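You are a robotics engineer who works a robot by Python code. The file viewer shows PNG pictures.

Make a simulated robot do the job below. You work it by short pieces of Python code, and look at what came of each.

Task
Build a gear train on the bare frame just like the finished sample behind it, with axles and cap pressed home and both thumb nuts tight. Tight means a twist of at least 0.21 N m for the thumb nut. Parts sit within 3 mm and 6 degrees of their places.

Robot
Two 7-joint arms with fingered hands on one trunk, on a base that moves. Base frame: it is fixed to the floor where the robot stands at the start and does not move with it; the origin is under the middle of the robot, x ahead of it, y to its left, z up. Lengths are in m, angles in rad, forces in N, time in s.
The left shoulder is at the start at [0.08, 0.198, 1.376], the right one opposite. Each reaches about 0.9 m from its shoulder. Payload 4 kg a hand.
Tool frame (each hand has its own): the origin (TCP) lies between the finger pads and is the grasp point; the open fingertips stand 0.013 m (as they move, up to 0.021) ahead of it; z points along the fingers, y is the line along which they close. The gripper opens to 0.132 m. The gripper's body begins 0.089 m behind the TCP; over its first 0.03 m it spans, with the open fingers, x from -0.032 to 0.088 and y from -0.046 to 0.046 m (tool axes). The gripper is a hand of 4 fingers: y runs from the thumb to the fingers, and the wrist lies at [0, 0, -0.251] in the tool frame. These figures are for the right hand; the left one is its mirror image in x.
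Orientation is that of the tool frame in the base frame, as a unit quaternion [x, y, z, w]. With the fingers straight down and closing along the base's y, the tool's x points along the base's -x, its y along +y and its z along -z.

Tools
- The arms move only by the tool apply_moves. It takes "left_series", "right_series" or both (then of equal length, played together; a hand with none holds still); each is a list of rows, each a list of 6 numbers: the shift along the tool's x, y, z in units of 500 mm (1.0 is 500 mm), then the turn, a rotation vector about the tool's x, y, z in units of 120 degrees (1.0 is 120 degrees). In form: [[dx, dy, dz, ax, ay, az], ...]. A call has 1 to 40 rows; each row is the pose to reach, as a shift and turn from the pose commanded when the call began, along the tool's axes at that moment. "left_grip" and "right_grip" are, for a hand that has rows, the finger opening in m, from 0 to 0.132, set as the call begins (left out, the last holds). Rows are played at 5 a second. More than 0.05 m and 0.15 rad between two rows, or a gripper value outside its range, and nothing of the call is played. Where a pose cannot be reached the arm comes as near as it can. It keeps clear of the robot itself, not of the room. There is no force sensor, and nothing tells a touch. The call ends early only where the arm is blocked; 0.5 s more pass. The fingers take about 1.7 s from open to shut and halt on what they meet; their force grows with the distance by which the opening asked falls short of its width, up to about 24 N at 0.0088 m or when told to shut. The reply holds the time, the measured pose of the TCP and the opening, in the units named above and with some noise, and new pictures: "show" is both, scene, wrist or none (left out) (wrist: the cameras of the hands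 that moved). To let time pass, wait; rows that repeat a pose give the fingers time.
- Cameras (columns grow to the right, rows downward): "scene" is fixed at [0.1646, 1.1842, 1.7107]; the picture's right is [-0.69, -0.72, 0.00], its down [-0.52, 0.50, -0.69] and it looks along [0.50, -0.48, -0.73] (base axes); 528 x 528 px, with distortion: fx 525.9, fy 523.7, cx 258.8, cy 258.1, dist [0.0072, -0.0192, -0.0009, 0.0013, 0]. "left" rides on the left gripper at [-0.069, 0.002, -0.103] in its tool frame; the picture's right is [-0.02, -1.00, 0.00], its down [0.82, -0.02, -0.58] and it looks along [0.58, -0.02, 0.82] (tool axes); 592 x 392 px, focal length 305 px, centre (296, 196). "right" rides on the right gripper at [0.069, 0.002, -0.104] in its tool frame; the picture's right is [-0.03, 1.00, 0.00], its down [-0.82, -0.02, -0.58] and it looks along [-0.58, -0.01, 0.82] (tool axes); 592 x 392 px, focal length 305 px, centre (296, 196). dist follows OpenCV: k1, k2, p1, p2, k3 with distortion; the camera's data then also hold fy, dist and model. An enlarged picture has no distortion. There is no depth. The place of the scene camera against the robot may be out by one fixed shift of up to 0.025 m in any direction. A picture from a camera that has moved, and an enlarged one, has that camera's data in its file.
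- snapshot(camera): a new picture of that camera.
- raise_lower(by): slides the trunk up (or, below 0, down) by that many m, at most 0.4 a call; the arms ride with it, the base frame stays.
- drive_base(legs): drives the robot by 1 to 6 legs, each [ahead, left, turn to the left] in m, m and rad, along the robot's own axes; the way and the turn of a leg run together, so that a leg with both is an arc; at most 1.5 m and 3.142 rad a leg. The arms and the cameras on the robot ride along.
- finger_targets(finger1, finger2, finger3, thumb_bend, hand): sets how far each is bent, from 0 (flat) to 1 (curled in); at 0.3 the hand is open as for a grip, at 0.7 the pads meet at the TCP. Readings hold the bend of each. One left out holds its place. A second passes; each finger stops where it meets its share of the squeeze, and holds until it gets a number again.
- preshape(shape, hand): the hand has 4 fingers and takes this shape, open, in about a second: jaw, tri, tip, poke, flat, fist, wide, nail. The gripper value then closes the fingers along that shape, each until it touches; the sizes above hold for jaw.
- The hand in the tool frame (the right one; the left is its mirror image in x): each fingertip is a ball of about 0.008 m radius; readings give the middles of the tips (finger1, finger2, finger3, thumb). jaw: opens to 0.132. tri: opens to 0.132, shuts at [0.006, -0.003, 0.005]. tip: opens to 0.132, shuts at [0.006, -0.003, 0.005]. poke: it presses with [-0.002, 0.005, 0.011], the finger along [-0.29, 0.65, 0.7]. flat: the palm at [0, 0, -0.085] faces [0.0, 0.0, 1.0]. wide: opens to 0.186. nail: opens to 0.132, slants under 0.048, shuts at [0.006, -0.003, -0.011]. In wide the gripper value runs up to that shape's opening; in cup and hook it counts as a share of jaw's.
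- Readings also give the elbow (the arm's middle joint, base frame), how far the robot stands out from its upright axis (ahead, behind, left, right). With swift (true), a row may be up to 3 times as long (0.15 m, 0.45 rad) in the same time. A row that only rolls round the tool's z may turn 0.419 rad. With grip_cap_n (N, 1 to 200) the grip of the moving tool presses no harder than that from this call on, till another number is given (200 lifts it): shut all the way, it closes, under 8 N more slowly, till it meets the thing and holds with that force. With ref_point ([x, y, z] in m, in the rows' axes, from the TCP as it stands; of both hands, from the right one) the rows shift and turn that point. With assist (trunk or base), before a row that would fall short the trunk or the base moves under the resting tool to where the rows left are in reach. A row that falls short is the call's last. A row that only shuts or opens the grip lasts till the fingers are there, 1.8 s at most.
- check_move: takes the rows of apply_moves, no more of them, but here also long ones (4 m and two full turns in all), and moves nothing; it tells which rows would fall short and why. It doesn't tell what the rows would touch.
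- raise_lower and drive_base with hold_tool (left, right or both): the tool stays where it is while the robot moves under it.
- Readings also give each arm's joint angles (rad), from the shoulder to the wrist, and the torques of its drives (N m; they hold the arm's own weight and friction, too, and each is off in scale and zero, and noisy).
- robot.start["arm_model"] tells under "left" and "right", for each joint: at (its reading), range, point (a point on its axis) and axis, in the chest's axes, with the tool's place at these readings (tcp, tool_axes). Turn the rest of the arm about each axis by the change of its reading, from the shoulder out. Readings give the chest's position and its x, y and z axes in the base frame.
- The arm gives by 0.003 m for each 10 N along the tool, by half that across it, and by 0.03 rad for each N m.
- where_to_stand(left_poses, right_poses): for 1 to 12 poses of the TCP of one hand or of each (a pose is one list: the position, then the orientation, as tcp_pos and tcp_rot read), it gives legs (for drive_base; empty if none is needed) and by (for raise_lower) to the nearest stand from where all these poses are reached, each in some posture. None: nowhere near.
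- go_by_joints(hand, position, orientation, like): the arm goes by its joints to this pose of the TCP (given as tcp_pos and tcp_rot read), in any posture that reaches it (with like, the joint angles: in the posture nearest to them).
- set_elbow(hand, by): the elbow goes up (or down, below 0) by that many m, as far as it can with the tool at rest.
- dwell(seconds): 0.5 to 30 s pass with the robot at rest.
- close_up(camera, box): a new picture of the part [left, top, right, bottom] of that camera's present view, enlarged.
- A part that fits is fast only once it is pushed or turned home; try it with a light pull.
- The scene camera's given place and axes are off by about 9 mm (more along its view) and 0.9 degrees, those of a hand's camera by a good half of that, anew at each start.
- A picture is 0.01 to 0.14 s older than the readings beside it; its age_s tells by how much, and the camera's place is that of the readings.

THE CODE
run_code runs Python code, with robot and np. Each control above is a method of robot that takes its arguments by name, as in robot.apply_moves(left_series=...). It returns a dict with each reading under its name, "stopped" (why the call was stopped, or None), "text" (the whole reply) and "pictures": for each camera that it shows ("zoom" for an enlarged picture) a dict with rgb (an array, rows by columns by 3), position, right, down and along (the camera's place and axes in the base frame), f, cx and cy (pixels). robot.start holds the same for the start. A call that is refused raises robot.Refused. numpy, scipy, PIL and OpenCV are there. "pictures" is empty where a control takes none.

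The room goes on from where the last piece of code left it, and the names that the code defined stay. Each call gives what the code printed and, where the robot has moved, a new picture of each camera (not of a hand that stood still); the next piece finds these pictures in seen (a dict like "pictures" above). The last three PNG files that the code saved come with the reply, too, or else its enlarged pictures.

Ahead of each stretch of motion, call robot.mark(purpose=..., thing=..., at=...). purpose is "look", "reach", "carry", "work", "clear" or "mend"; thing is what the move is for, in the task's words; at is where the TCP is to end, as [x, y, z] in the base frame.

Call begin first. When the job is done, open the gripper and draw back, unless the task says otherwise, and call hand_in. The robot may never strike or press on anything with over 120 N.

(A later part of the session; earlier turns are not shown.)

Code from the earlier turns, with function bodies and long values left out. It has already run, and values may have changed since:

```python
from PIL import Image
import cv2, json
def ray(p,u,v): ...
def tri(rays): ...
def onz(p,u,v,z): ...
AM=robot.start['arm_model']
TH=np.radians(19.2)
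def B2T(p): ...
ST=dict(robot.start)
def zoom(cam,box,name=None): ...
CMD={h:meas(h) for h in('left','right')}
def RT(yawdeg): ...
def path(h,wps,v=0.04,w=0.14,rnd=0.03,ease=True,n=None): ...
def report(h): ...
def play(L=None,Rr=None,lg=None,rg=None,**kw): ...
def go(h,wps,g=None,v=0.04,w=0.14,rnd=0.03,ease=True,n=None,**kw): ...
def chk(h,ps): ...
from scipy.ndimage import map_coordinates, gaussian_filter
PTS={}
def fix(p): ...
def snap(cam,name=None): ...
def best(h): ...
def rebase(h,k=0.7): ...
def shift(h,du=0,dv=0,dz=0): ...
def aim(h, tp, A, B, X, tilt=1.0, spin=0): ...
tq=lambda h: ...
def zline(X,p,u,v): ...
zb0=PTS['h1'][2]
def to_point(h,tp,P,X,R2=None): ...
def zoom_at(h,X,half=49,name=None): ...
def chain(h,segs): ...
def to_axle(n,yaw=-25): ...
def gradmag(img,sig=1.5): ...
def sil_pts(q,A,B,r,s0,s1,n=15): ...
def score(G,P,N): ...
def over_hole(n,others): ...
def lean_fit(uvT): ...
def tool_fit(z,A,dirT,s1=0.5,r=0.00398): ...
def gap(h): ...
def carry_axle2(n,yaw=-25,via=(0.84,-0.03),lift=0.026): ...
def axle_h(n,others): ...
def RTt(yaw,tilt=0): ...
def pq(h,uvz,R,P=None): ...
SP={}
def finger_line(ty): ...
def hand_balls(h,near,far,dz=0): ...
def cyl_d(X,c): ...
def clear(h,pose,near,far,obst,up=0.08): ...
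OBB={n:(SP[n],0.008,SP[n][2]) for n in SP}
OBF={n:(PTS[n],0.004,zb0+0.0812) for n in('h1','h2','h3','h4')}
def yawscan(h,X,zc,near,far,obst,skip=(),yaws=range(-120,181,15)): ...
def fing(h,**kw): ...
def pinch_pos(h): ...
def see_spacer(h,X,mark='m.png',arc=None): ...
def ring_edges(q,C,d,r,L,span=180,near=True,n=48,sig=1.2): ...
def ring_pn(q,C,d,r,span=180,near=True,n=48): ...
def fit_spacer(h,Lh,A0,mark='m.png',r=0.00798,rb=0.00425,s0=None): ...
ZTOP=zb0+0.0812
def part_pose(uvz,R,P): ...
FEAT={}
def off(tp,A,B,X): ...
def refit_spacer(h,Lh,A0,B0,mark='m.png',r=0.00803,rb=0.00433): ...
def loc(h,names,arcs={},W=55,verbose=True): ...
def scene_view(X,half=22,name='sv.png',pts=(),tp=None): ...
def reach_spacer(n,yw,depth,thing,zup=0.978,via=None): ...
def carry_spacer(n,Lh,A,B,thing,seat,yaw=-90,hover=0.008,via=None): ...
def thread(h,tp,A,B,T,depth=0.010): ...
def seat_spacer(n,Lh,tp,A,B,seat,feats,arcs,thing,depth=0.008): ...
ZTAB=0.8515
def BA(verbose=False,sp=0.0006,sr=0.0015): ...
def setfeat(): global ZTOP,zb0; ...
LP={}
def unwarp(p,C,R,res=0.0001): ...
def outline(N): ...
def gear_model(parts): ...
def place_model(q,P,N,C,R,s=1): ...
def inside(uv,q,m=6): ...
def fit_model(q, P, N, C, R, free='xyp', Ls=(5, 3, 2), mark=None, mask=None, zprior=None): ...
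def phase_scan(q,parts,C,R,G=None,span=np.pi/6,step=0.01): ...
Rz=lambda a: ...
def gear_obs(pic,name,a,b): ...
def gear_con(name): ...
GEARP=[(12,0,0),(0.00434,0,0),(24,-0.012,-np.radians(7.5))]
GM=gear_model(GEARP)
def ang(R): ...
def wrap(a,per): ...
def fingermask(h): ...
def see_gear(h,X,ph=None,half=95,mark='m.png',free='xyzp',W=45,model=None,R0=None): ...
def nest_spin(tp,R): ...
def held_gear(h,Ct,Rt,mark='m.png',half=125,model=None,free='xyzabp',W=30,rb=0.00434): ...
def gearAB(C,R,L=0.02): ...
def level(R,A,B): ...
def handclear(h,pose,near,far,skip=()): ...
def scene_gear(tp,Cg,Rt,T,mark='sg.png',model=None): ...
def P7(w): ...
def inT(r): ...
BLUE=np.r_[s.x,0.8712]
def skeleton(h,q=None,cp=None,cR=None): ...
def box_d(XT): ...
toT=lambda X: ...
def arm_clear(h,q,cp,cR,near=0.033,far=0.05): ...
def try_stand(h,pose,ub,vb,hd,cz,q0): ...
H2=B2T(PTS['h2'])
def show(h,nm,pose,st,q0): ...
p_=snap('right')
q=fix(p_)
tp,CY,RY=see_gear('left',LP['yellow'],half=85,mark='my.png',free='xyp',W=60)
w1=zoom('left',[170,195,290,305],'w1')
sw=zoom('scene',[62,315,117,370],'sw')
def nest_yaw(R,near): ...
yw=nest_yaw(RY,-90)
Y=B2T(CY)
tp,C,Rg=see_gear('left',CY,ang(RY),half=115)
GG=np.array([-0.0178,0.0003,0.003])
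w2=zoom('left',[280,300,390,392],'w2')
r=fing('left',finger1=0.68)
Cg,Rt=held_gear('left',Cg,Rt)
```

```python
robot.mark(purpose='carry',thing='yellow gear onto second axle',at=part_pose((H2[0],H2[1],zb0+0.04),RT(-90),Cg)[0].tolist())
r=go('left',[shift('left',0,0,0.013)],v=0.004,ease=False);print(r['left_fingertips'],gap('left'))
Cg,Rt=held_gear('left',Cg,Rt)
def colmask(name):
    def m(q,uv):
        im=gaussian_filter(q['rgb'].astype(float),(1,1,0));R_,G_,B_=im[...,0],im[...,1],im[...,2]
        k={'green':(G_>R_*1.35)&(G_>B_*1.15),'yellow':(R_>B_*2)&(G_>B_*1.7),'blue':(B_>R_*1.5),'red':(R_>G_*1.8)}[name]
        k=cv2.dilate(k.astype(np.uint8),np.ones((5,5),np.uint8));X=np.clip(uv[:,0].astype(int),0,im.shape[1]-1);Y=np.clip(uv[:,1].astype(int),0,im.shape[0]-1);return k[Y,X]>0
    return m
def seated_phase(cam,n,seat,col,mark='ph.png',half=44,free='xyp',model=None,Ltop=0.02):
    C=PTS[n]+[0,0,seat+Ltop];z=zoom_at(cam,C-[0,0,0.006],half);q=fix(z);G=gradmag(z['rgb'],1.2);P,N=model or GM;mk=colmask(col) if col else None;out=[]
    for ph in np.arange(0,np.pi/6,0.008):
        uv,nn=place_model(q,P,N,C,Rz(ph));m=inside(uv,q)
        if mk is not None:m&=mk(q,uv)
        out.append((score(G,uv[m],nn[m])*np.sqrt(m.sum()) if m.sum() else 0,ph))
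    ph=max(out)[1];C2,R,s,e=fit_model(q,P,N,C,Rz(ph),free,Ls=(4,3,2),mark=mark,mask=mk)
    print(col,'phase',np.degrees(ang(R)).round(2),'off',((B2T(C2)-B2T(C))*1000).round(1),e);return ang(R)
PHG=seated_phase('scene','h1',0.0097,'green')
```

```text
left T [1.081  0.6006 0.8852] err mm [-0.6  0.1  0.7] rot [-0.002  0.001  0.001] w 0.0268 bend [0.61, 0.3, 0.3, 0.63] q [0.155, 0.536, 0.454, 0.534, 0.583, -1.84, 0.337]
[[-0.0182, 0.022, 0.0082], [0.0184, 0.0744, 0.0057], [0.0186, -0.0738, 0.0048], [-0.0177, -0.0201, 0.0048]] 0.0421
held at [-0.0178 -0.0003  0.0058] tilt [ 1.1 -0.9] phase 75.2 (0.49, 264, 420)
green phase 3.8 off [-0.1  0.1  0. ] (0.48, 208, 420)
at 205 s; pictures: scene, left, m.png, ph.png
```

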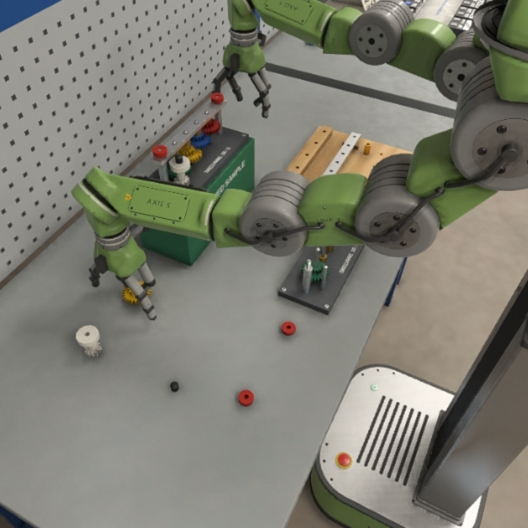

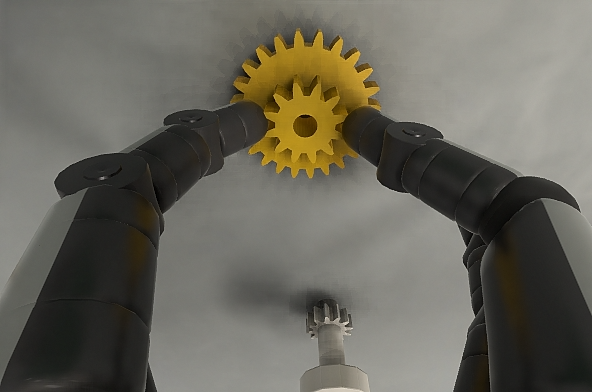

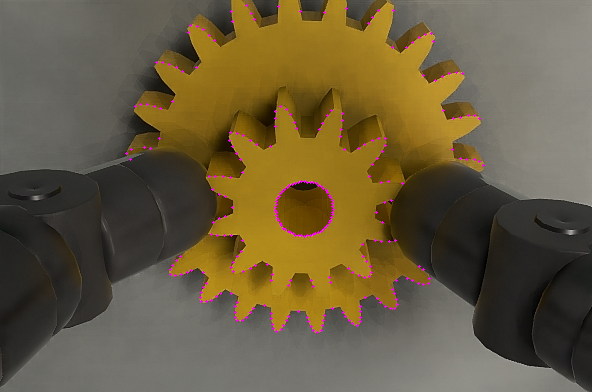

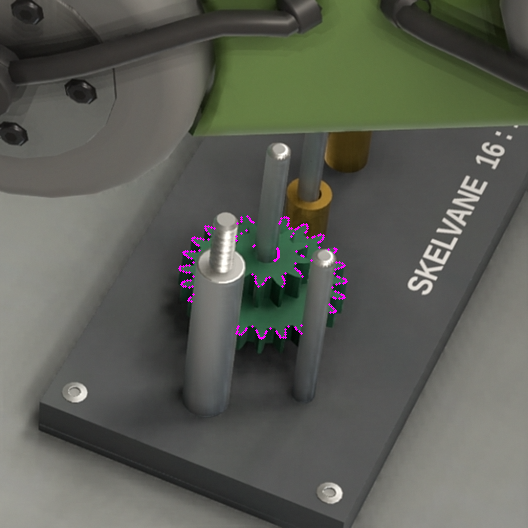

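```python
def mesh_phase(php,n1,n2):
    d=PTS[n2]-PTS[n1];al=np.arctan2(d[1],d[0]);a=wrap(php-al,np.pi/6);return al+np.pi-a/2
def mesh_spin(Rworld,php,n1,n2): return wrap(mesh_phase(php,n1,n2)-ang(Rworld),np.pi/12)
A,B=gearAB(Cg,Rt);rebase('left',0.7);Rp=level(RT(-90),A,B);sp=mesh_spin(Rp@Rt,PHG,'h1','h2');Rp=Rz(sp)@Rp;print(np.degrees(sp))
ps=path('left',[shift('left',-0.01,0,0.05),part_pose((0.94,0.56,0.975),Rp,B),part_pose((H2[0]+0.012,H2[1]+0.012,0.975),Rp,B),part_pose((H2[0],H2[1],ZTOP+0.009),Rp,B)],v=0.035,rnd=0.025)
chk('left',ps+[part_pose((H2[0],H2[1],zb0+0.02),Rp,B)]);print(handclear('left',part_pose((H2[0],H2[1],zb0+0.02),Rp,B),0.032,0.074,['h2','sp2']))
r=play(L=ps);print(r['left_fingertips'],r['chest position'])
Cg,Rt=held_gear('left',Cg,Rt);A,B=gearAB(Cg,Rt);T2_=PTS['h2']+[0,0,0.0812]
tp=loc('left',['top1','studLt','pin']);off(tp,A,B,T2_)
```

```text
-5.969509718277934
every row is in reach
left fingertips at the last pose, as now bent (base frame): [[0.648, 0.573, 0.905], [0.69, 0.62, 0.908], [0.546, 0.586, 0.906], [0.607, 0.564, 0.907]]
(np.float64(21.8), 'green')
left T [0.7803 0.3478 0.9818] err mm [ 0.3  0.  -1.4] rot [ 0.005 -0.001 -0.003] w 0.0267 bend [0.6, 0.3, 0.3, 0.62] q [-0.597, -0.937, 1.531, 1.307, 0.913, -2.396, 1.401]
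[[-0.0183, 0.0221, 0.0082], [0.0184, 0.0744, 0.0057], [0.0186, -0.0738, 0.0048], [-0.0177, -0.0201, 0.0048]] [0.3274, 0.4519, 1.3874]
held at [-0.018   0.0004  0.0058] tilt [ 1.3 -2.6] phase 75.3 (0.49, 252, 420)
top1 r 4.0 res 0.019 
studLt r 2.99 res 0.024 
pin r 3.52 res 0.082 DROPPED
(array([-0.4,  1.6, -0.4, -0.2, -0.2,  0.3]), array([-0.1,  0.4,  0.1, -0.4]))
B-X [0.4 0.8 8.4] A-X [ 0.9  0.6 28.4]
at 209 s; pictures: scene, left, m.png, loc.png
```

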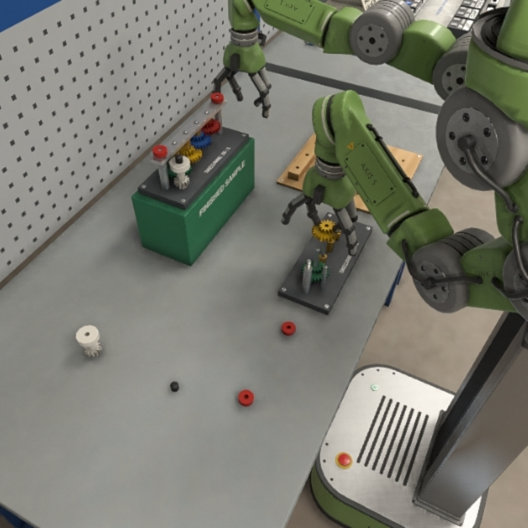

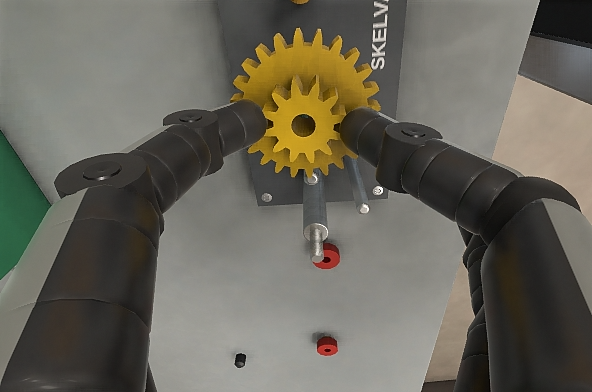

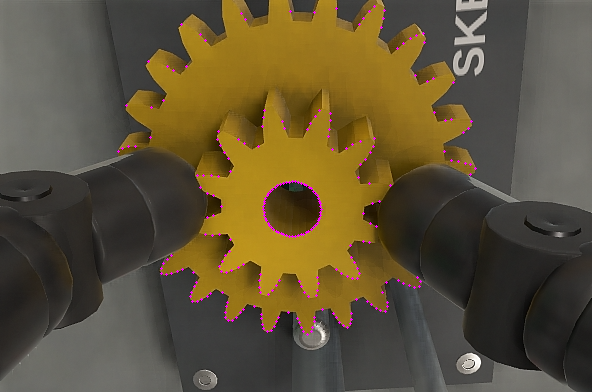

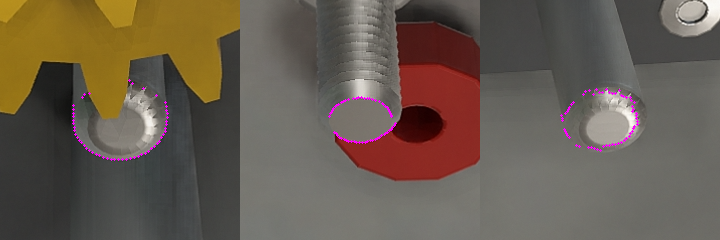

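```python
scene_gear(tp,Cg,Rt,T2_)
def enter_gear(h,n,tp,Cg,Rt,feats,spin=0,arcs={},model=None,L=0.02,depth=0.013,rb=0.00434):
    A,B=gearAB(Cg,Rt,L);T=(PTS[n]+[0,0,0.0812]) if n!='pin' else PTS['pinT'];t0=np.array(ST[h+'_joint torques'])
    if np.linalg.norm((tp[0]+tp[1]@B-T)[:2])>0.001:
        go(h,[aim(h,tp,A,B,T+[0,0,0.003],spin=spin)],v=0.004,w=0.04,ease=False);spin=0
        Cg,Rt=held_gear(h,Cg,Rt,model=model,rb=rb);A,B=gearAB(Cg,Rt,L);tp=loc(h,feats,arcs,verbose=False);off(tp,A,B,T)
    w1=aim(h,tp,A,B,T+[0,0,0.002],spin=spin,tilt=0.7);w2=aim(h,tp,A,B,T+[0,0,-depth],spin=spin,tilt=0.7)
    ps=chain(h,[([w1],dict(v=0.004,ease=False)),([w2],dict(v=0.005,ease=False))]);r=play(L=ps) if h=='left' else play(Rr=ps);print(np.array(ST[h+'_joint torques'])-t0)
    Cg,Rt=held_gear(h,Cg,Rt,model=model,rb=rb);A,B=gearAB(Cg,Rt,L);tp=loc(h,feats,arcs,verbose=False);off(tp,A,B,T);X=tp[0]+tp[1]@B
    return X[2]<T[2]-0.7*depth and np.linalg.norm((X-T)[:2])<0.0012,tp,Cg,Rt
ok,tp,Cg,Rt=enter_gear('left','h2',tp,Cg,Rt,['top1','studLt'],spin=mesh_spin(tp[1]@Rt,PHG,'h1','h2'));print(ok)
if ok:
    A,B=gearAB(Cg,Rt);sp=mesh_spin(tp[1]@Rt,PHG,'h1','h2');print(np.degrees(sp))
    r=go('left',[aim('left',tp,A,(A+B)/2,PTS['h2']+[0,0,0.0297+0.004+0.01],tilt=0,spin=sp)],v=0.014)
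    PHG=seated_phase('scene','h1',0.0097,'green',mark='ph1.png');PHY=seated_phase('scene','h2',0.0337,'yellow',mark='ph2.png',free='xyzp')
    print('mesh error deg',np.degrees(wrap(mesh_phase(PHG,'h1','h2')-PHY,np.pi/12)),np.degrees(mesh_spin(best('left')[1]@Rt,PHG,'h1','h2')))
    z=zoom('left',[215,110,385,222]);Image.fromarray(z['rgb']).save('t.png')
```

```text
scene says shift mm [ 0.  -0.3  0. ] (0.55, 227, 420)
left T [0.7789 0.3474 0.9611] err mm [-0.2  0.2 -0.6] rot [ 0.004  0.001 -0.004] w 0.0267 bend [0.6, 0.3, 0.3, 0.62] q [-0.606, -0.913, 1.443, 1.356, 0.867, -2.339, 1.368]
[-0.12 -0.83 -0.45  0.26 -0.09  0.07 -0.02]
held at [-0.018   0.0004  0.0058] tilt [ 2.2 -2.6] phase 75.4 (0.49, 253, 420)
studLt r 2.79 res 0.135 DROPPED
(array([-0.4, -0.2, -0.1, -0. ,  0. ,  0. ]), array([ 0., -0.]))
B-X [ -0.3   0.1 -13. ] A-X [-0.  -0.3  7. ]
True
0.22196551803278983
left T [0.7799 0.3483 0.9253] err mm [ 0.7  0.9 -1.9] rot [-0.001 -0.001 -0.001] w 0.0267 bend [0.6, 0.3, 0.3, 0.62] q [-0.602, -0.869, 1.33, 1.356, 0.789, -2.211, 1.29]
green phase 3.78 off [-0.1  0.2  0. ] (0.54, 214, 420)
yellow phase 28.83 off [  3.2 -10.3 -10.7] (0.67, 221, 420)
mesh error deg -0.8100621269346802 -0.1683631849848804
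at 212 s; pictures: scene, left, ph1.png, ph2.png, t.png
```

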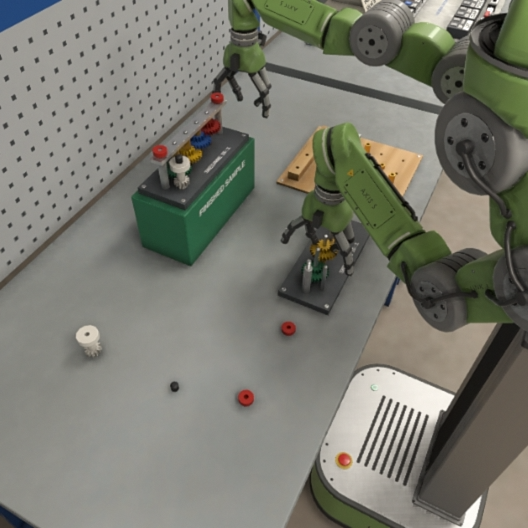

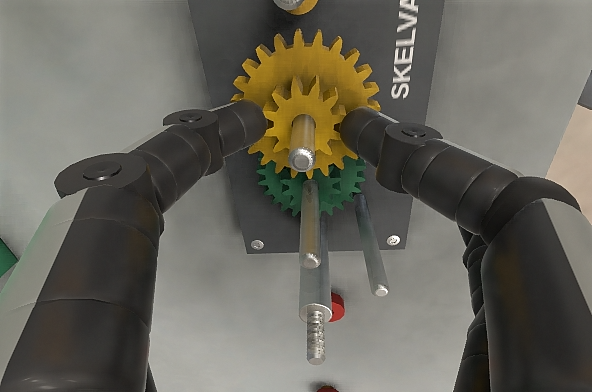

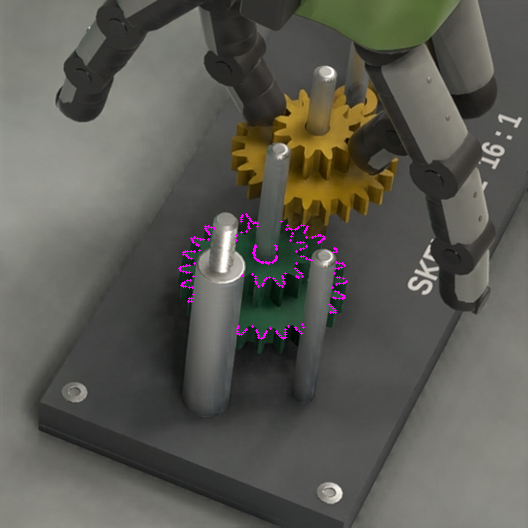

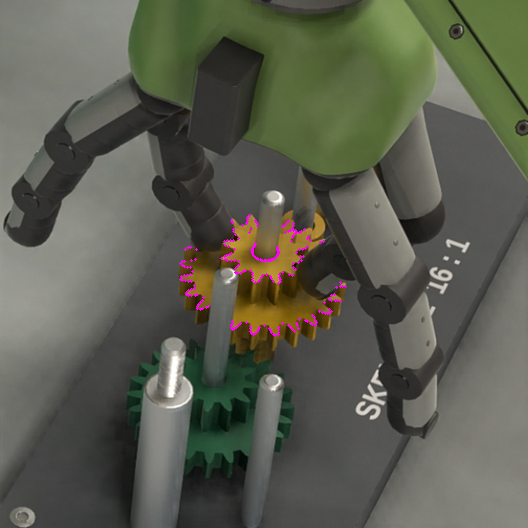

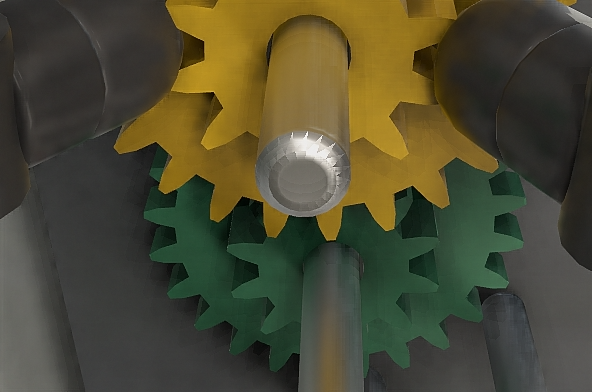

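```python
t0=np.array(ST['left_joint torques'])
p_,R_=CMD['left'];M=p_+R_@(A+B)/2;dR=Rz(np.radians(-0.3))
r=go('left',[(M+dR@(p_-M)+[0,0,-0.0125],dR@R_)],v=0.004,ease=False);print(np.array(ST['left_joint torques'])-t0,r['left_fingertips'])
def gear_z(cam,n,seat,col,ph,mark='ph.png',model=None,Ltop=0.02,half=44):
    C=PTS[n]+[0,0,seat+Ltop];z=zoom_at(cam,C-[0,0,0.006],half);q=fix(z);P,N=model or GM
    C2,R,s,e=fit_model(q,P,N,C,Rz(ph),'zp',Ls=(7,4,3,2),mark=mark,mask=colmask(col) if col else None)
    print(col,'bottom at',round((C2[2]-Ltop-zb0)*1000,2),'phase',np.degrees(ang(R)).round(2),e);return ang(R)
PHY=gear_z('scene','h2',0.0205,'yellow',PHY,'ph2.png');PHG=gear_z('scene','h1',0.0097,'green',PHG,'ph1.png')
```

```text
left T [0.7794 0.3483 0.9156] err mm [0.1 0.9 0.9] rot [-0.002  0.    -0.004] w 0.0267 bend [0.6, 0.3, 0.3, 0.62] q [-0.6, -0.853, 1.295, 1.349, 0.766, -2.173, 1.255]
[-0.19  0.72 -0.8  -0.07 -0.01  0.07  0.05] [[-0.0183, 0.0221, 0.0082], [0.0184, 0.0744, 0.0057], [0.0186, -0.0738, 0.0048], [-0.0177, -0.0201, 0.0048]]
yellow bottom at 22.26 phase 28.39 (0.74, 194, 420)
green bottom at 9.44 phase 3.8 (0.72, 187, 420)
at 213 s; pictures: scene, left, ph2.png, ph1.png
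```

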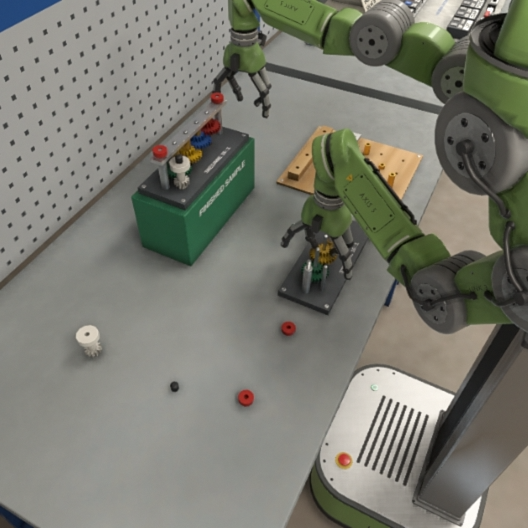

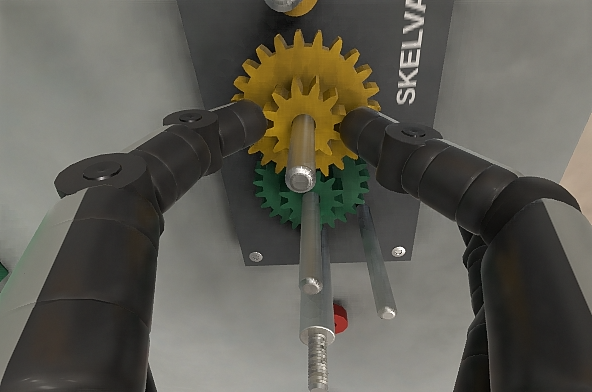

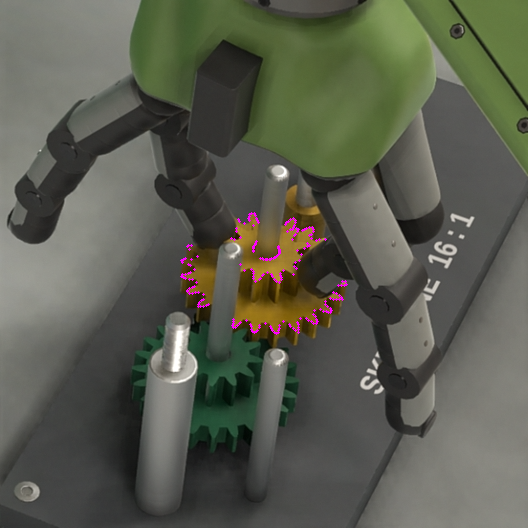

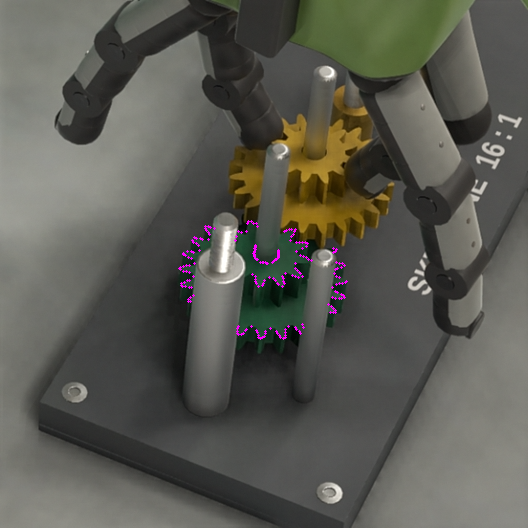

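```python
r=go('left',[shift('left',0,0,-0.002)],n=1)
robot.mark(purpose='clear',thing='yellow gear',at=shift('left',0,0,0.07)[0].tolist())
r=fing('left',finger1=0.53,thumb_bend=0.53)
PHY=gear_z('scene','h2',0.0197,'yellow',PHY,'ph2.png')
OBF['yellow']=(PTS['h2'],0.0293,zb0+0.028);OBF['yellowp']=(PTS['h2'],0.0157,zb0+0.04)
Wt,e=tri([ray(fix(w1),270,279),ray(fix(sw),240,184)]);print(B2T(Wt),e)
q=fix(sw);V=np.array([onz(q,*uv,Wt[2]) for uv in[(273,98),(321,113),(347,151),(343,200),(314,242),(263,269),(205,273),(157,257),(135,218),(139,171),(171,131),(219,104)]]);c=V.mean(0);print(B2T(c),np.linalg.norm(V-c,axis=1).round(4),np.degrees(np.arctan2(*(V-c)[:,1::-1].T)).round(1)%30)
print('knob bottom',zline(V[5],sw,275,301),'tooth top',)
for nm,p,uv in(('w1',w1,(302,123)),('w2',w2,(286,205))):print(nm,zline(Wt,p,*uv))
print('hub base',zline(Wt,w2,273,84))
```

```text
left T [0.7801 0.3477 0.9119] err mm [ 0.9  0.3 -0.8] rot [-0.    -0.001 -0.001] w 0.0267 bend [0.6, 0.3, 0.3, 0.62] q [-0.602, -0.85, 1.288, 1.347, 0.761, -2.164, 1.253]
left tips [[-0.0175, 0.0332, 0.0057], [0.0184, 0.0744, 0.0057], [0.0186, -0.0738, 0.0048], [-0.0177, -0.035, 0.0051]] [0.55, 0.3, 0.3, 0.52] 215.2
yellow bottom at 19.74 phase 27.69 (0.73, 231, 420)
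[1.0703 0.7298 0.9118] [0.0007983225481811702, 0.000798322548181141]
[1.071  0.7299 0.9118] [0.02   0.0202 0.02   0.0202 0.0208 0.0204 0.0197 0.0201 0.0196 0.0201 0.0201 0.0202] [11.8 11.6  9.8  7.4  9.2 10.7 10.2 10.2  9.3  8.1  9.4 10.9]
knob bottom (np.float64(0.9012154272138284), 0.00020577227712252532) tooth top
w1 (np.float64(0.8651445259942822), 0.0012574379940862698)
w2 (np.float64(0.8705172919044338), 0.00036103168655297744)
hub base (np.float64(0.8507677980396172), 9.90357637370641e-05)
at 215 s; pictures: scene, left, ph2.png
```

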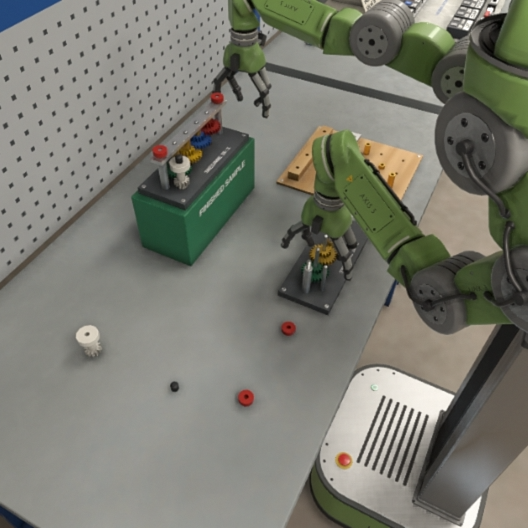

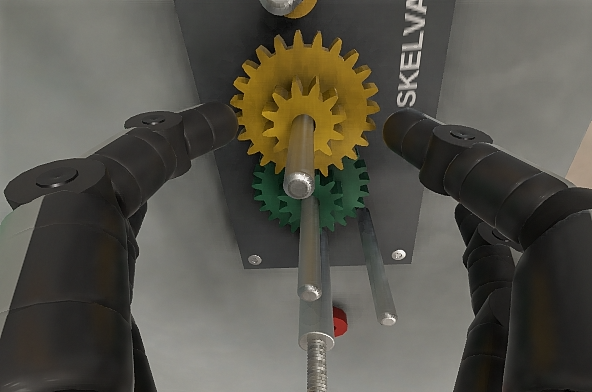

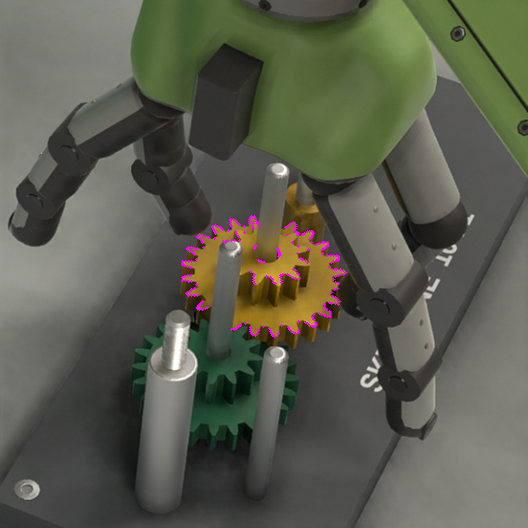

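```python
print(ST.keys())
p=snap('scene')
from PIL import Image
Image.fromarray(p['rgb']).resize((1056,1056)).save('sc.png')
```

```text
B2T (p)
BA (verbose=False, sp=0.0006, sr=0.0015)
P7 (w)
RT (yawdeg)
RTt (yaw, tilt=0)
Rdown (yaw)
Rz (a)
T2B (u, v, z=None)
aim (h, tp, A, B, X, tilt=1.0, spin=0)
ang (R)
arm_clear (h, q, cp, cR, near=0.033, far=0.05)
axfit (n, zt, zh, uT, uB, Lc=0.088)
axle_h (n, others)
axle_height (n, others, z=0.081)
basis (d)
best (h)
box_d (XT)
camR (p)
cam_true (p, cal=None, dp=None)
camtool (h)
carry_axle (n, yaw=-25, via=(0.84, -0.03))
carry_axle2 (n, yaw=-25, via=(0.84, -0.03), lift=0.026)
carry_spacer (n, Lh, A, B, thing, seat, yaw=-90, hover=0.008, via=None)
chain (h, segs)
chk (h, ps)
circ (C, r, a)
clear (h, pose, near, far, obst, up=0.08)
coarse (p, C, r, arc=None, W=40, sign=0)
colmask (name)
cyl_d (X, c)
draw (q, es, name, scale=1)
edge_pts (img, pts, nrm, L=8, sig=1.0, sign=0)
enter_gear (h, n, tp, Cg, Rt, feats, spin=0, arcs={}, model=None, L=0.02, depth=0.013, rb=0.00434)
f (x)
find_circ (p, C, r, arc=None, sign=0, W=40, mark=None, fixr=False)
fing (h, **kw)
finger_line (ty)
fingermask (h)
fit_axle (pt, pb, uvT, uvB, r=0.0039, zT=-0.008, Lc=None, side=(0.42, 0.97))
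fit_ball (p, c, r, a0, a1)
fit_circ (p, uv, z, r, arc=None, sign=0, Ls=(10, 4), fixr=False, show=None, sig=1.0)
fit_model (q, P, N, C, R, free='xyp', Ls=(5, 3, 2), mark=None, mask=None, zprior=None)
fit_spacer (h, Lh, A0, mark='m.png', r=0.00798, rb=0.00425, s0=None)
fix (p)
fk (h, q)
frame_loc (h, names, arcs={}, box=22)
gap (h)
gaussian_filter (input, sigma, order=0, output=None, mode='reflect', cval=0.0, truncate=4.0, *, radius=None, axes=None)
gearAB (C, R, L=0.02)
gear_con (name)
gear_model (parts)
gear_obs (pic, name, a, b)
gear_z (cam, n, seat, col, ph, mark='ph.png', model=None, Ltop=0.02, half=44)
gradmag (img, sig=1.5)
guess (p, X)
hand_balls (h, near, far, dz=0)
handclear (h, pose, near, far, skip=())
held_gear (h, Ct, Rt, mark='m.png', half=125, model=None, free='xyzabp', W=30, rb=0.00434)
ik (h, p, R, q0)
inT (r)
inside (uv, q, m=6)
intool (h, X)
lean_fit (uvT)
least_squares (fun, x0, jac='2-point', bounds=(-inf, inf), method='trf', ftol=1e-08, xtol=1e-08, gtol=1e-08, x_scale=None, loss='linear', f_scale=1.0, diff_step=None, tr_solver=None, tr_options=None, jac_sparsity=None, max_nfev=None, verbose=0, args=(), kwargs=None, callback=None, workers=None)
leg_to (xy, hd)
level (R, A, B)
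loc (h, names, arcs={}, W=55, verbose=True)
locate (obs, sp=0.0007, sr=0.002)
map_coordinates (input, coordinates, output=None, order=3, mode='constant', cval=0.0, prefilter=True)
meas (h)
mesh_phase (php, n1, n2)
mesh_spin (Rworld, php, n1, n2)
mount (p, h, st=None)
nest_spin (tp, R)
nest_yaw (R, near)
ob (pic, **kw)
off (tp, A, B, X)
onpl (q, u, v, z)
ontoolx (p, u, v, x)
onu (p, uv, u)
onz (p, u, v, z)
orth (M)
outline (N)
over_hole (n, others)
part_pose (uvz, R, P)
path (h, wps, v=0.04, w=0.14, rnd=0.03, ease=True, n=None)
phase_scan (q, parts, C, R, G=None, span=0.5235987755982988, step=0.01)
pinch_pos (h)
pix (p, c)
place_model (q, P, N, C, R, s=1)
play (L=None, Rr=None, lg=None, rg=None, **kw)
plumb (R, A, B)
pp (h, uvz, yaw)
pq (h, uvz, R, P=None)
proj (p, X)
r_rim (q, e, C, d, r)
r_side (q, e, A, B, r)
ray (p, u, v)
rays_of (q, e)
reach_spacer (n, yw, depth, thing, zup=0.978, via=None)
rebase (h, k=0.7)
recheck (n, A, B, others)
refit_spacer (h, Lh, A0, B0, mark='m.png', r=0.00803, rb=0.00433)
report (h)
rim_edges (q, C, d, r, near, span, L, n=25, sig=1.5)
ring (p, n, arc=None)
ring_edges (q, C, d, r, L, span=180, near=True, n=48, sig=1.2)
ring_pn (q, C, d, r, span=180, near=True, n=48)
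rows (h, ps)
save (p, name)
scene_gear (tp, Cg, Rt, T, mark='sg.png', model=None)
scene_view (X, half=22, name='sv.png', pts=(), tp=None)
score (G, P, N)
seat_spacer (n, Lh, tp, A, B, seat, feats, arcs, thing, depth=0.008)
seated_phase (cam, n, seat, col, mark='ph.png', half=44, free='xyp', model=None, Ltop=0.02)
see_axle (h, X, mark='m.png')
see_gear (h, X, ph=None, half=95, mark='m.png', free='xyzp', W=45, model=None, R0=None)
see_spacer (h, X, mark='m.png', arc=None)
setfeat ()
shift (h, du=0, dv=0, dz=0)
show (h, nm, pose, st, q0)
side_edges (q, A, B, r, s0, s1, L, n=25, sig=1.5)
sil_pts (q, A, B, r, s0, s1, n=15)
skeleton (h, q=None, cp=None, cR=None)
snap (cam, name=None)
stopkey (p)
thread (h, tp, A, B, T, depth=0.01)
toT (X)
to_axle (n, yaw=-25)
to_point (h, tp, P, X, R2=None)
tool_fit (z, A, dirT, s1=0.5, r=0.00398)
tool_of (p)
toolcam (p)
toolray (p, u, v)
top_h (p, X, uv, r=0.004, arc=[(-10, 190)], z=0.945)
tq (h)
tri (rays)
truepose (p)
try_stand (h, pose, ub, vb, hd, cz, q0)
unwarp (p, C, R, res=0.0001)
upd (r)
vert_h (p, base, top, z0)
wid (p, X, px)
wrap (a, per)
yawscan (h, X, zc, near, far, obst, skip=(), yaws=range(-120, 181, 15))
zline (X, p, u, v)
zoom (cam, box, name=None)
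zoom_at (h, X, half=49, name=None)
dict_keys(['stopped', 'text', 'time', 'left_tcp_pos', 'left_tcp_rot', 'left_grip_width', 'left_shape', 'left_bend', 'left_fingertips', 'left_joint angles', 'left_joint torques', 'left_elbow', 'right_tcp_pos', 'right_tcp_rot', 'right_grip_width', 'right_shape', 'right_bend', 'right_fingertips', 'right_joint angles', 'right_joint torques', 'right_elbow', 'trunk travel left (down, up)', 'robot x, y, heading', 'stands out', 'chest position', 'chest axes', 'pictures', 'arm_model', "right joints allow a turn about the tool's z of", 'right hand out of reach, approached as far as the arm can', "left joints allow a turn about the tool's z of"])
at 215 s; pictures: sc.png
```

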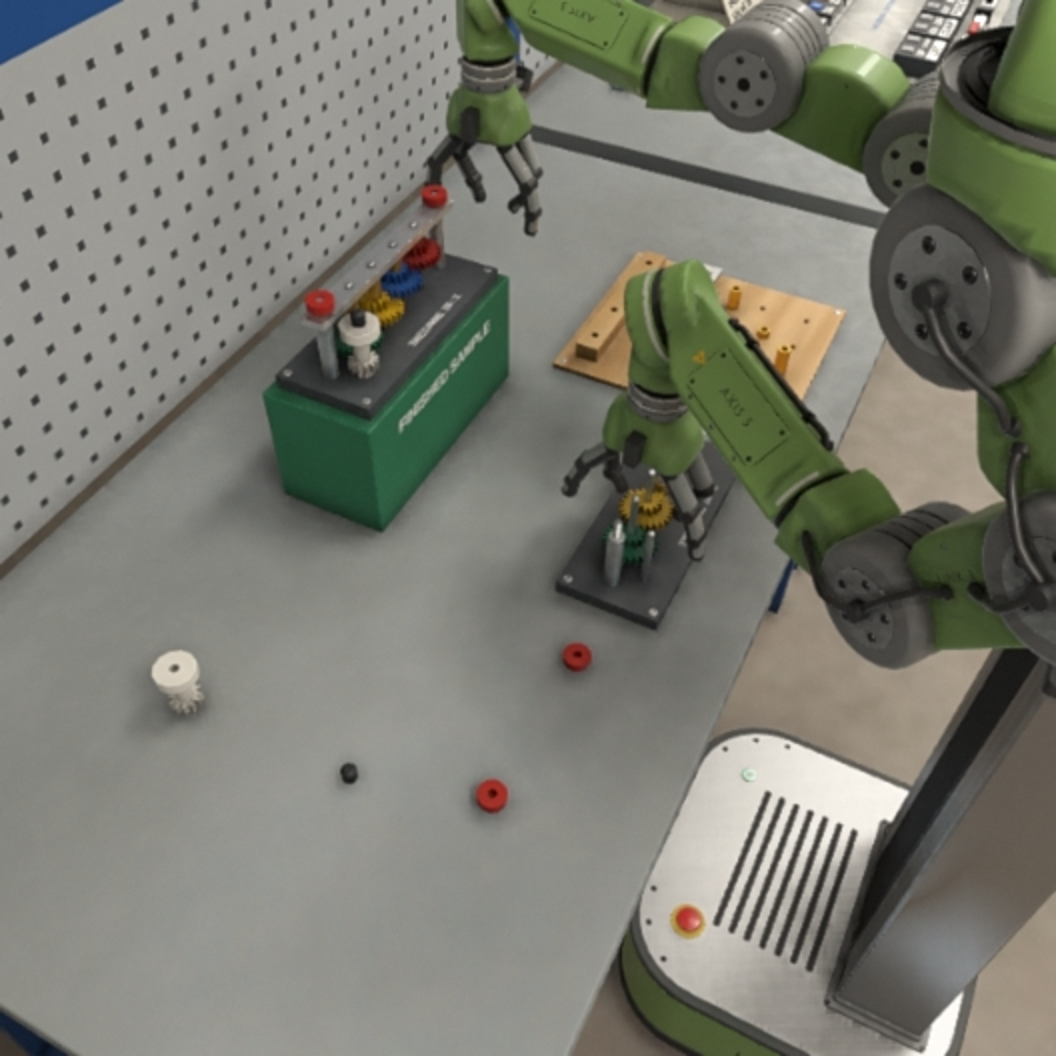

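```python
print(SP); print(OBB); print(OBF); print({k:B2T(v).round(4) for k,v in PTS.items()}); print(FEAT.keys()); print(GEARP)
print(AM['left']['range'],AM['right']['range'])
for h in ('left','right'): report(h)
print(ST['robot x, y, heading'],ST['chest position'],ST['trunk travel left (down, up)'],ST['stands out'])
```

```text
{'Sa': array([0.7427, 0.1342, 0.8689]), 'Sb': array([0.75  , 0.2003, 0.8689]), 'Ma': array([0.6858, 0.3156, 0.8789]), 'Mb': array([0.7346, 0.3219, 0.8789]), 'La': array([0.7267, 0.2698, 0.8889]), 'Lb': array([0.816 , 0.1813, 0.8889]), 'XLa': array([0.6882, 0.248 , 0.8989]), 'XLb': array([0.7087, 0.1916, 0.8989])}
{'Sb': (array([0.75  , 0.2003, 0.8689]), 0.008, np.float64(0.8689)), 'Mb': (array([0.7346, 0.3219, 0.8789]), 0.008, np.float64(0.8789)), 'Lb': (array([0.816 , 0.1813, 0.8889]), 0.008, np.float64(0.8888999999999999)), 'XLa': (array([0.6882, 0.248 , 0.8989]), 0.008, np.float64(0.8988999999999999)), 'peg0': (array([0.7852, 0.1579, 0.8652]), 0.003, np.float64(0.8652)), 'peg1': (array([0.7646, 0.214 , 0.8652]), 0.003, np.float64(0.8652)), 'peg2': (array([0.744 , 0.2705, 0.8652]), 0.003, np.float64(0.8652)), 'peg3': (array([0.7241, 0.3262, 0.8652]), 0.003, np.float64(0.8652)), 'peg4': (array([0.6674, 0.3064, 0.8652]), 0.003, np.float64(0.8652000000000001)), 'peg5': (array([0.7285, 0.1374, 0.8652]), 0.003, np.float64(0.8652)), 'peg6': (array([0.7081, 0.1937, 0.8652]), 0.003, np.float64(0.8652)), 'peg7': (array([0.6878, 0.25  , 0.8652]), 0.003, np.float64(0.8652000000000001)), 'bridge0': (array([0.8743, 0.1615, 0.    ]), 0.014, 0.88), 'bridge1': (array([0.8709, 0.171 , 0.    ]), 0.014, 0.88), 'bridge2': (array([0.8674, 0.1805, 0.    ]), 0.014, 0.88), 'bridge3': (array([0.864, 0.19 , 0.   ]), 0.014, 0.88), 'bridge4': (array([0.8606, 0.1995, 0.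    ]), 0.014, 0.88), 'bridge5': (array([0.8572, 0.209 , 0.    ]), 0.014, 0.88), 'bridge6': (array([0.8537, 0.2184, 0.    ]), 0.014, 0.88), 'bridge7': (array([0.8503, 0.2279, 0.    ]), 0.014, 0.88), 'bridge8': (array([0.8469, 0.2374, 0.    ]), 0.014, 0.88), 'bridge9': (array([0.8435, 0.2469, 0.    ]), 0.014, 0.88), 'bridge10': (array([0.8401, 0.2564, 0.    ]), 0.014, 0.88), 'bridge11': (array([0.8366, 0.2659, 0.    ]), 0.014, 0.88), 'bridge12': (array([0.8332, 0.2754, 0.    ]), 0.014, 0.88), 'bridge13': (array([0.8298, 0.2849, 0.    ]), 0.014, 0.88), 'bridge14': (array([0.8264, 0.2944, 0.    ]), 0.014, 0.88), 'bridge15': (array([0.823 , 0.3038, 0.    ]), 0.014, 0.88), 'bridge16': (array([0.8195, 0.3133, 0.    ]), 0.014, 0.88), 'bridge17': (array([0.8161, 0.3228, 0.    ]), 0.014, 0.88), 'bridge18': (array([0.8127, 0.3323, 0.    ]), 0.014, 0.88), 'bridge19': (array([0.8093, 0.3418, 0.    ]), 0.014, 0.88), 'bridge20': (array([0.8058, 0.3513, 0.    ]), 0.014, 0.88), 'bridge21': (array([0.8024, 0.3608, 0.    ]), 0.014, 0.88), 'bridge22': (array([0.799 , 0.3703, 0.    ]), 0.014, 0.88), 'bridge23': (array([0.7956, 0.3798, 0.    ]), 0.014, 0.88), 'blk-0.10': (array([0.8438, 0.1858, 0.    ]), 0.008, 0.872), 'blk0.07': (array([0.7879, 0.3464, 0.    ]), 0.008, 0.872), 'rack0': (array([0.9416, 0.2061, 0.    ]), 0.017, 0.88), 'rack1': (array([0.9367, 0.2201, 0.    ]), 0.017, 0.88), 'rack2': (array([0.9319, 0.234 , 0.    ]), 0.017, 0.88), 'rack3': (array([0.927, 0.248, 0.   ]), 0.017, 0.88), 'rack4': (array([0.9222, 0.2619, 0.    ]), 0.017, 0.88), 'rack5': (array([0.9173, 0.2759, 0.    ]), 0.017, 0.88), 'rack6': (array([0.9124, 0.2898, 0.    ]), 0.017, 0.88), 'rack7': (array([0.9076, 0.3038, 0.    ]), 0.017, 0.88), 'rack8': (array([0.9027, 0.3177, 0.    ]), 0.017, 0.88), 'rack9': (array([0.8979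, 0.3317, 0.    ]), 0.017, 0.88), 'rack10': (array([0.893 , 0.3456, 0.    ]), 0.017, 0.88), 'rack11': (array([0.8882, 0.3595, 0.    ]), 0.017, 0.88), 'rack12': (array([0.8833, 0.3735, 0.    ]), 0.017, 0.88), 'rack13': (array([0.8784, 0.3874, 0.    ]), 0.017, 0.88)}
{'h1': (array([0.6121, 0.6051, 0.8674]), 0.004, np.float64(0.9485725835504553)), 'h2': (array([0.6262, 0.5665, 0.8674]), 0.004, np.float64(0.9485725835504553)), 'h3': (array([0.6402, 0.5279, 0.8674]), 0.004, np.float64(0.9485725835504553)), 'h4': (array([0.6542, 0.4892, 0.8674]), 0.004, np.float64(0.9485725835504553)), 'studL': (array([0.5962, 0.649 , 0.9591]), 0.004, np.float64(0.9593725835504552)), 'postL': (array([0.5962, 0.649 , 0.9591]), 0.008, np.float64(0.9373725835504552)), 'studR': (array([0.6699, 0.4458, 0.9591]), 0.004, np.float64(0.9593725835504552)), 'postR': (array([0.6699, 0.4458, 0.9591]), 0.008, np.float64(0.9373725835504552)), 'pin': (array([0.575 , 0.6226, 0.9391]), 0.004, np.float64(0.9393725835504552)), 'sp4': (array([0.6542, 0.4892, 0.8674]), 0.008, np.float64(0.9073725835504552)), 'sp3': (array([0.6402, 0.5279, 0.8674]), 0.008, np.float64(0.8973725835504552)), 'sp2': (array([0.6262, 0.5665, 0.8674]), 0.008, np.float64(0.8873725835504552)), 'sp1': (array([0.6121, 0.6051, 0.8674]), 0.008, np.float64(0.8773725835504552)), 'green': (array([0.6122, 0.6061, 0.8675]), 0.0293, np.float64(0.8855480952556634)), 'greenp': (array([0.6122, 0.6061, 0.8675]), 0.0157, np.float64(0.8975480952556634)), 'yellow': (array([0.6262, 0.5675, 0.8675]), 0.0293, np.float64(0.8955480952556634)), 'yellowp': (array([0.6262, 0.5675, 0.8675]), 0.0157, np.float64(0.9075480952556634))}
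{'A1': array([0.9563, 0.0716, 0.9513]), 'A2': array([0.957 , 0.0115, 0.9513]), 'A3': array([ 0.9579, -0.0493,  0.9512]), 'A4': array([ 0.9587, -0.1091,  0.9513]), 'BH1': array([0.8757, 0.091 , 0.8813]), 'BH5': array([ 0.8776, -0.0808,  0.8796]), 'BH6': array([ 0.8786, -0.1277,  0.8794]), 'BSbl': array([0.9807, 0.112 , 0.8595]), 'BSbr': array([ 0.9844, -0.1486,  0.8594]), 'BSfl': array([0.701 , 0.1081, 0.8594]), 'BSfr': array([ 0.704 , -0.1515,  0.8594]), 'Lb': array([ 0.8308, -0.0967,  0.8889]), 'Ma': array([0.752 , 0.0733, 0.879 ]), 'SScap': array([1.0678, 0.4028, 1.0943]), 'SSfl': array([1.0436, 0.4386, 1.0177]), 'Sa': array([ 0.7461, -0.1172,  0.8687]), 'Sb': array([ 0.7748, -0.057 ,  0.8687]), 'XLb': array([ 0.7329, -0.0513,  0.8991]), 'RED': array([1.1655, 0.045 , 0.8711]), 'FSfr': array([0.7268, 0.1841, 0.8688]), 'Mb': array([0.7996, 0.0645, 0.8801]), 'h1': array([0.7774, 0.371 , 0.8675]), 'h2': array([0.778 , 0.33  , 0.8675]), 'h3': array([0.7785, 0.289 , 0.8676]), 'h4': array([0.779 , 0.248 , 0.8676]), 'pinT': array([0.7481, 0.3997, 0.9392]), 'studL': array([0.7769, 0.4177, 0.9588]), 'studR': array([0.7796, 0.2014, 0.9588]), 'Ftop3': array([0.7785, 0.2891, 0.9471]), 'FstudR': array([0.7797, 0.2014, 0.9573]), 'Ftop2': array([0.7779, 0.33  , 0.9472]), 'Ftop1': array([0.7774, 0.371 , 0.9473]), 'Fpin': array([0.748 , 0.3998, 0.9377]), 'GREEN0': array([0.8764, 0.8379, 0.8591]), 'GREEN1': array([0.8525, 0.8677, 0.8591]), 'GREEN2': array([0.8227, 0.8439, 0.8591]), 'GREEN3': array([0.8466, 0.8141, 0.8591]), 'GREEN': array([0.8495, 0.8409, 0.8711]), 'CAP': array([0.8951, 0.7216, 0.8657]), 'NUT1': array([0.7686, 0.5156, 0.8662]), 'NUT2': array([0.7712, 0.6834, 0.8662])}
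dict_keys(['ring1', 'top1', 'ring2', 'top2', 'ring3', 'top3', 'ring4', 'top4', 'pin', 'studL', 'studR', 'studLt', 'studRt', 'nut1'])
[(12, 0, 0), (0.00434, 0, 0), (24, -0.012, np.float64(-0.1308996938995747))]
[[-1.8675, 1.8675], [-1.15192, 2.16421], [-0.45379, 1.65806], [0.03491, 2.56563], [-2.86234, 2.86234], [-2.86234, 2.86234], [-3.00197, 3.00197]] [[-1.8675, 1.8675], [-1.15192, 2.16421], [-0.45379, 1.65806], [0.03491, 2.56563], [-2.86234, 2.86234], [-2.86234, 2.86234], [-3.00197, 3.00197]]
left T [0.7799 0.3477 0.9119] err mm [ 0.7  0.4 -0.8] rot [-0.    -0.001 -0.001] w 0.0525 bend [0.55, 0.3, 0.3, 0.52] q [-0.602, -0.85, 1.288, 1.349, 0.761, -2.164, 1.253]
right T [1.1045 0.0759 1.0264] err mm [-0.4 -0.6  0.1] rot [0.    0.001 0.002] w 0.0307 bend [0.61, 0.36, 0.36, 0.61] q [0.08, 0.578, 0.949, 0.19, 2.414, 2.126, -0.812]
[0.3264, 0.4515, 0.334] [0.3265, 0.4505, 1.3817] [-0.791, 0.049] [0.727, 0.275, 0.35, 0.338]
at 215 s; pictures: none, as the robot has not moved
```

```python
qL=np.array(ST['left_joint angles']);ub,vb=B2T(np.array(ST['robot x, y, heading'][:2]+[0]))[:2];print(ub,vb,np.degrees(ST['robot x, y, heading'][2]-TH))
pinT=B2T(PTS['pinT']);print(Wt,B2T(Wt))
for cz in (1.38,1.42):
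  for du in (0,-0.05):
    print('cz',cz,'du',du)
    for yw in (-143,-102,-61,-20):
        for z in (0.923,1.005):
            show('left',f'yaw {yw} z {z}',pq('left',np.r_[pinT[:2],z],RT(yw)),(ub+du,vb,0,cz),qL)
print('pick')
for yw in (-143,-102,-61,-20):
    show('left',f'yaw {yw}',pq('left',np.r_[B2T(Wt)[:2],0.907],RT(yw)),(ub,vb,0,1.38),qL)
```

```text
0.4567277382479842 0.31904385766674914 -0.06320964263050151
[0.7708 1.0412 0.9118] [1.0703 0.7298 0.9118]
cz 1.38 du 0
  yaw -143 z 0.923 e 0.0 L 0.322 [-0.44 -0.91  1.2   1.58  0.89 -2.37  0.41]
  yaw -143 z 1.005 e 0.0 L 0.279 [-0.44 -1.08  1.55  1.53  1.12 -2.66  0.63]
  yaw -102 z 0.923 e 0.0 L 0.313 [-0.44 -1.04  1.3   1.54  0.83 -2.27  1.05]
  yaw -102 z 1.005 e 0.0 L 0.267 [-0.44 -1.15  1.55  1.58  1.09 -2.63  1.31]
  yaw -61 z 0.923 e 0.0 L 0.305 [-0.47 -1.14  1.38  1.52  0.78 -2.2   1.75]
  yaw -61 z 1.005 e 0.0 L 0.258 [-0.47 -1.15  1.49  1.66  1.13 -2.68  2.1 ]
  yaw -20 z 0.923 e 0.0 L 0.303 [-0.52 -1.15  1.38  1.53  0.78 -2.2   2.52]
  yaw -20 z 1.005 e 0.0 L 0.256 [-0.52 -1.15  1.48  1.68  1.14 -2.69  2.88]
cz 1.38 du -0.05
  yaw -143 z 0.923 e 0.0 L 0.359 [-0.37 -0.73  1.2   1.41  0.91 -2.4   0.36]
  yaw -143 z 1.005 e 0.0 L 0.321 [-0.37 -0.87  1.56  1.32  1.13 -2.68  0.58]
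  yaw -102 z 0.923 e 0.0 L 0.349 [-0.36 -0.85  1.32  1.36  0.85 -2.31  1.  ]
  yaw -102 z 1.005 e 0.0 L 0.309 [-0.36 -1.    1.66  1.3   1.04 -2.57  1.19]
  yaw -61 z 0.923 e 0.0 L 0.34 [-0.38 -0.97  1.43  1.32  0.8  -2.23  1.69]
  yaw -61 z 1.005 e 0.0 L 0.299 [-0.38 -1.06  1.66  1.36  1.03 -2.56  1.92]
  yaw -20 z 0.923 e 0.0 L 0.337 [-0.43 -1.05  1.54  1.25  0.75 -2.15  2.4 ]
  yaw -20 z 1.005 e 0.0 L 0.296 [-0.43 -1.08  1.66  1.37  1.03 -2.56  2.68]
cz 1.42 du 0
  yaw -143 z 0.923 e 0.0 L 0.349 [-0.44 -0.87  1.1   1.53  0.78 -2.2   0.29]
  yaw -143 z 1.005 e 0.0 L 0.298 [-0.44 -0.98  1.35  1.58  1.01 -2.54  0.53]
  yaw -102 z 0.923 e 0.0 L 0.34 [-0.44 -0.98  1.19  1.5   0.74 -2.13  0.96]
  yaw -102 z 1.005 e 0.0 L 0.288 [-0.44 -1.12  1.46  1.55  0.92 -2.42  1.15]
  yaw -61 z 0.923 e 0.0 L 0.333 [-0.47 -1.08  1.28  1.47  0.7  -2.06  1.67]
  yaw -61 z 1.005 e 0.0 L 0.279 [-0.47 -1.15  1.43  1.61  0.93 -2.42  1.9 ]
  yaw -20 z 0.923 e 0.0 L 0.331 [-0.52 -1.14  1.36  1.42  0.67 -2.01  2.41]
  yaw -20 z 1.005 e 0.0 L 0.277 [-0.52 -1.15  1.41  1.63  0.93 -2.43  2.67]
cz 1.42 du -0.05
  yaw -143 z 0.923 e 0.0 L 0.383 [-0.37 -0.69  1.09  1.38  0.8  -2.23  0.24]
  yaw -143 z 1.005 e 0.0 L 0.338 [-0.37 -0.79  1.35  1.39  1.04 -2.56  0.48]
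  yaw -102 z 0.923 e 0.0 L 0.374 [-0.36 -0.8   1.2   1.34  0.76 -2.17  0.91]
  yaw -102 z 1.005 e 0.0 L 0.327 [-0.36 -0.93  1.48  1.34  0.95 -2.44  1.1 ]
  yaw -61 z 0.923 e 0.0 L 0.365 [-0.39 -0.9   1.3   1.3   0.72 -2.1   1.61]
  yaw -61 z 1.005 e 0.0 L 0.317 [-0.38 -1.06  1.6   1.3   0.87 -2.34  1.76]
  yaw -20 z 0.923 e 0.0 L 0.363 [-0.43 -0.97  1.39  1.24  0.69 -2.05  2.34]
  yaw -20 z 1.005 e 0.0 L 0.314 [-0.43 -1.12  1.66  1.28  0.84 -2.29  2.49]
pick
  yaw -143 e 0.0 L 0.632 [ 0.38  0.86  0.17  0.48  0.58 -1.83 -0.73]
  yaw -102 e 0.0 L 0.625 [ 0.4   0.78  0.26  0.5   0.6  -1.87 -0.02]
  yaw -61 e 0.0 L 0.614 [ 0.41  0.67  0.38  0.52  0.62 -1.92  0.72]
  yaw -20 e 0.0 L 0.603 [ 0.4   0.58  0.5   0.52  0.63 -1.95  1.46]
at 215 s; pictures: none, as the robot has not moved
```

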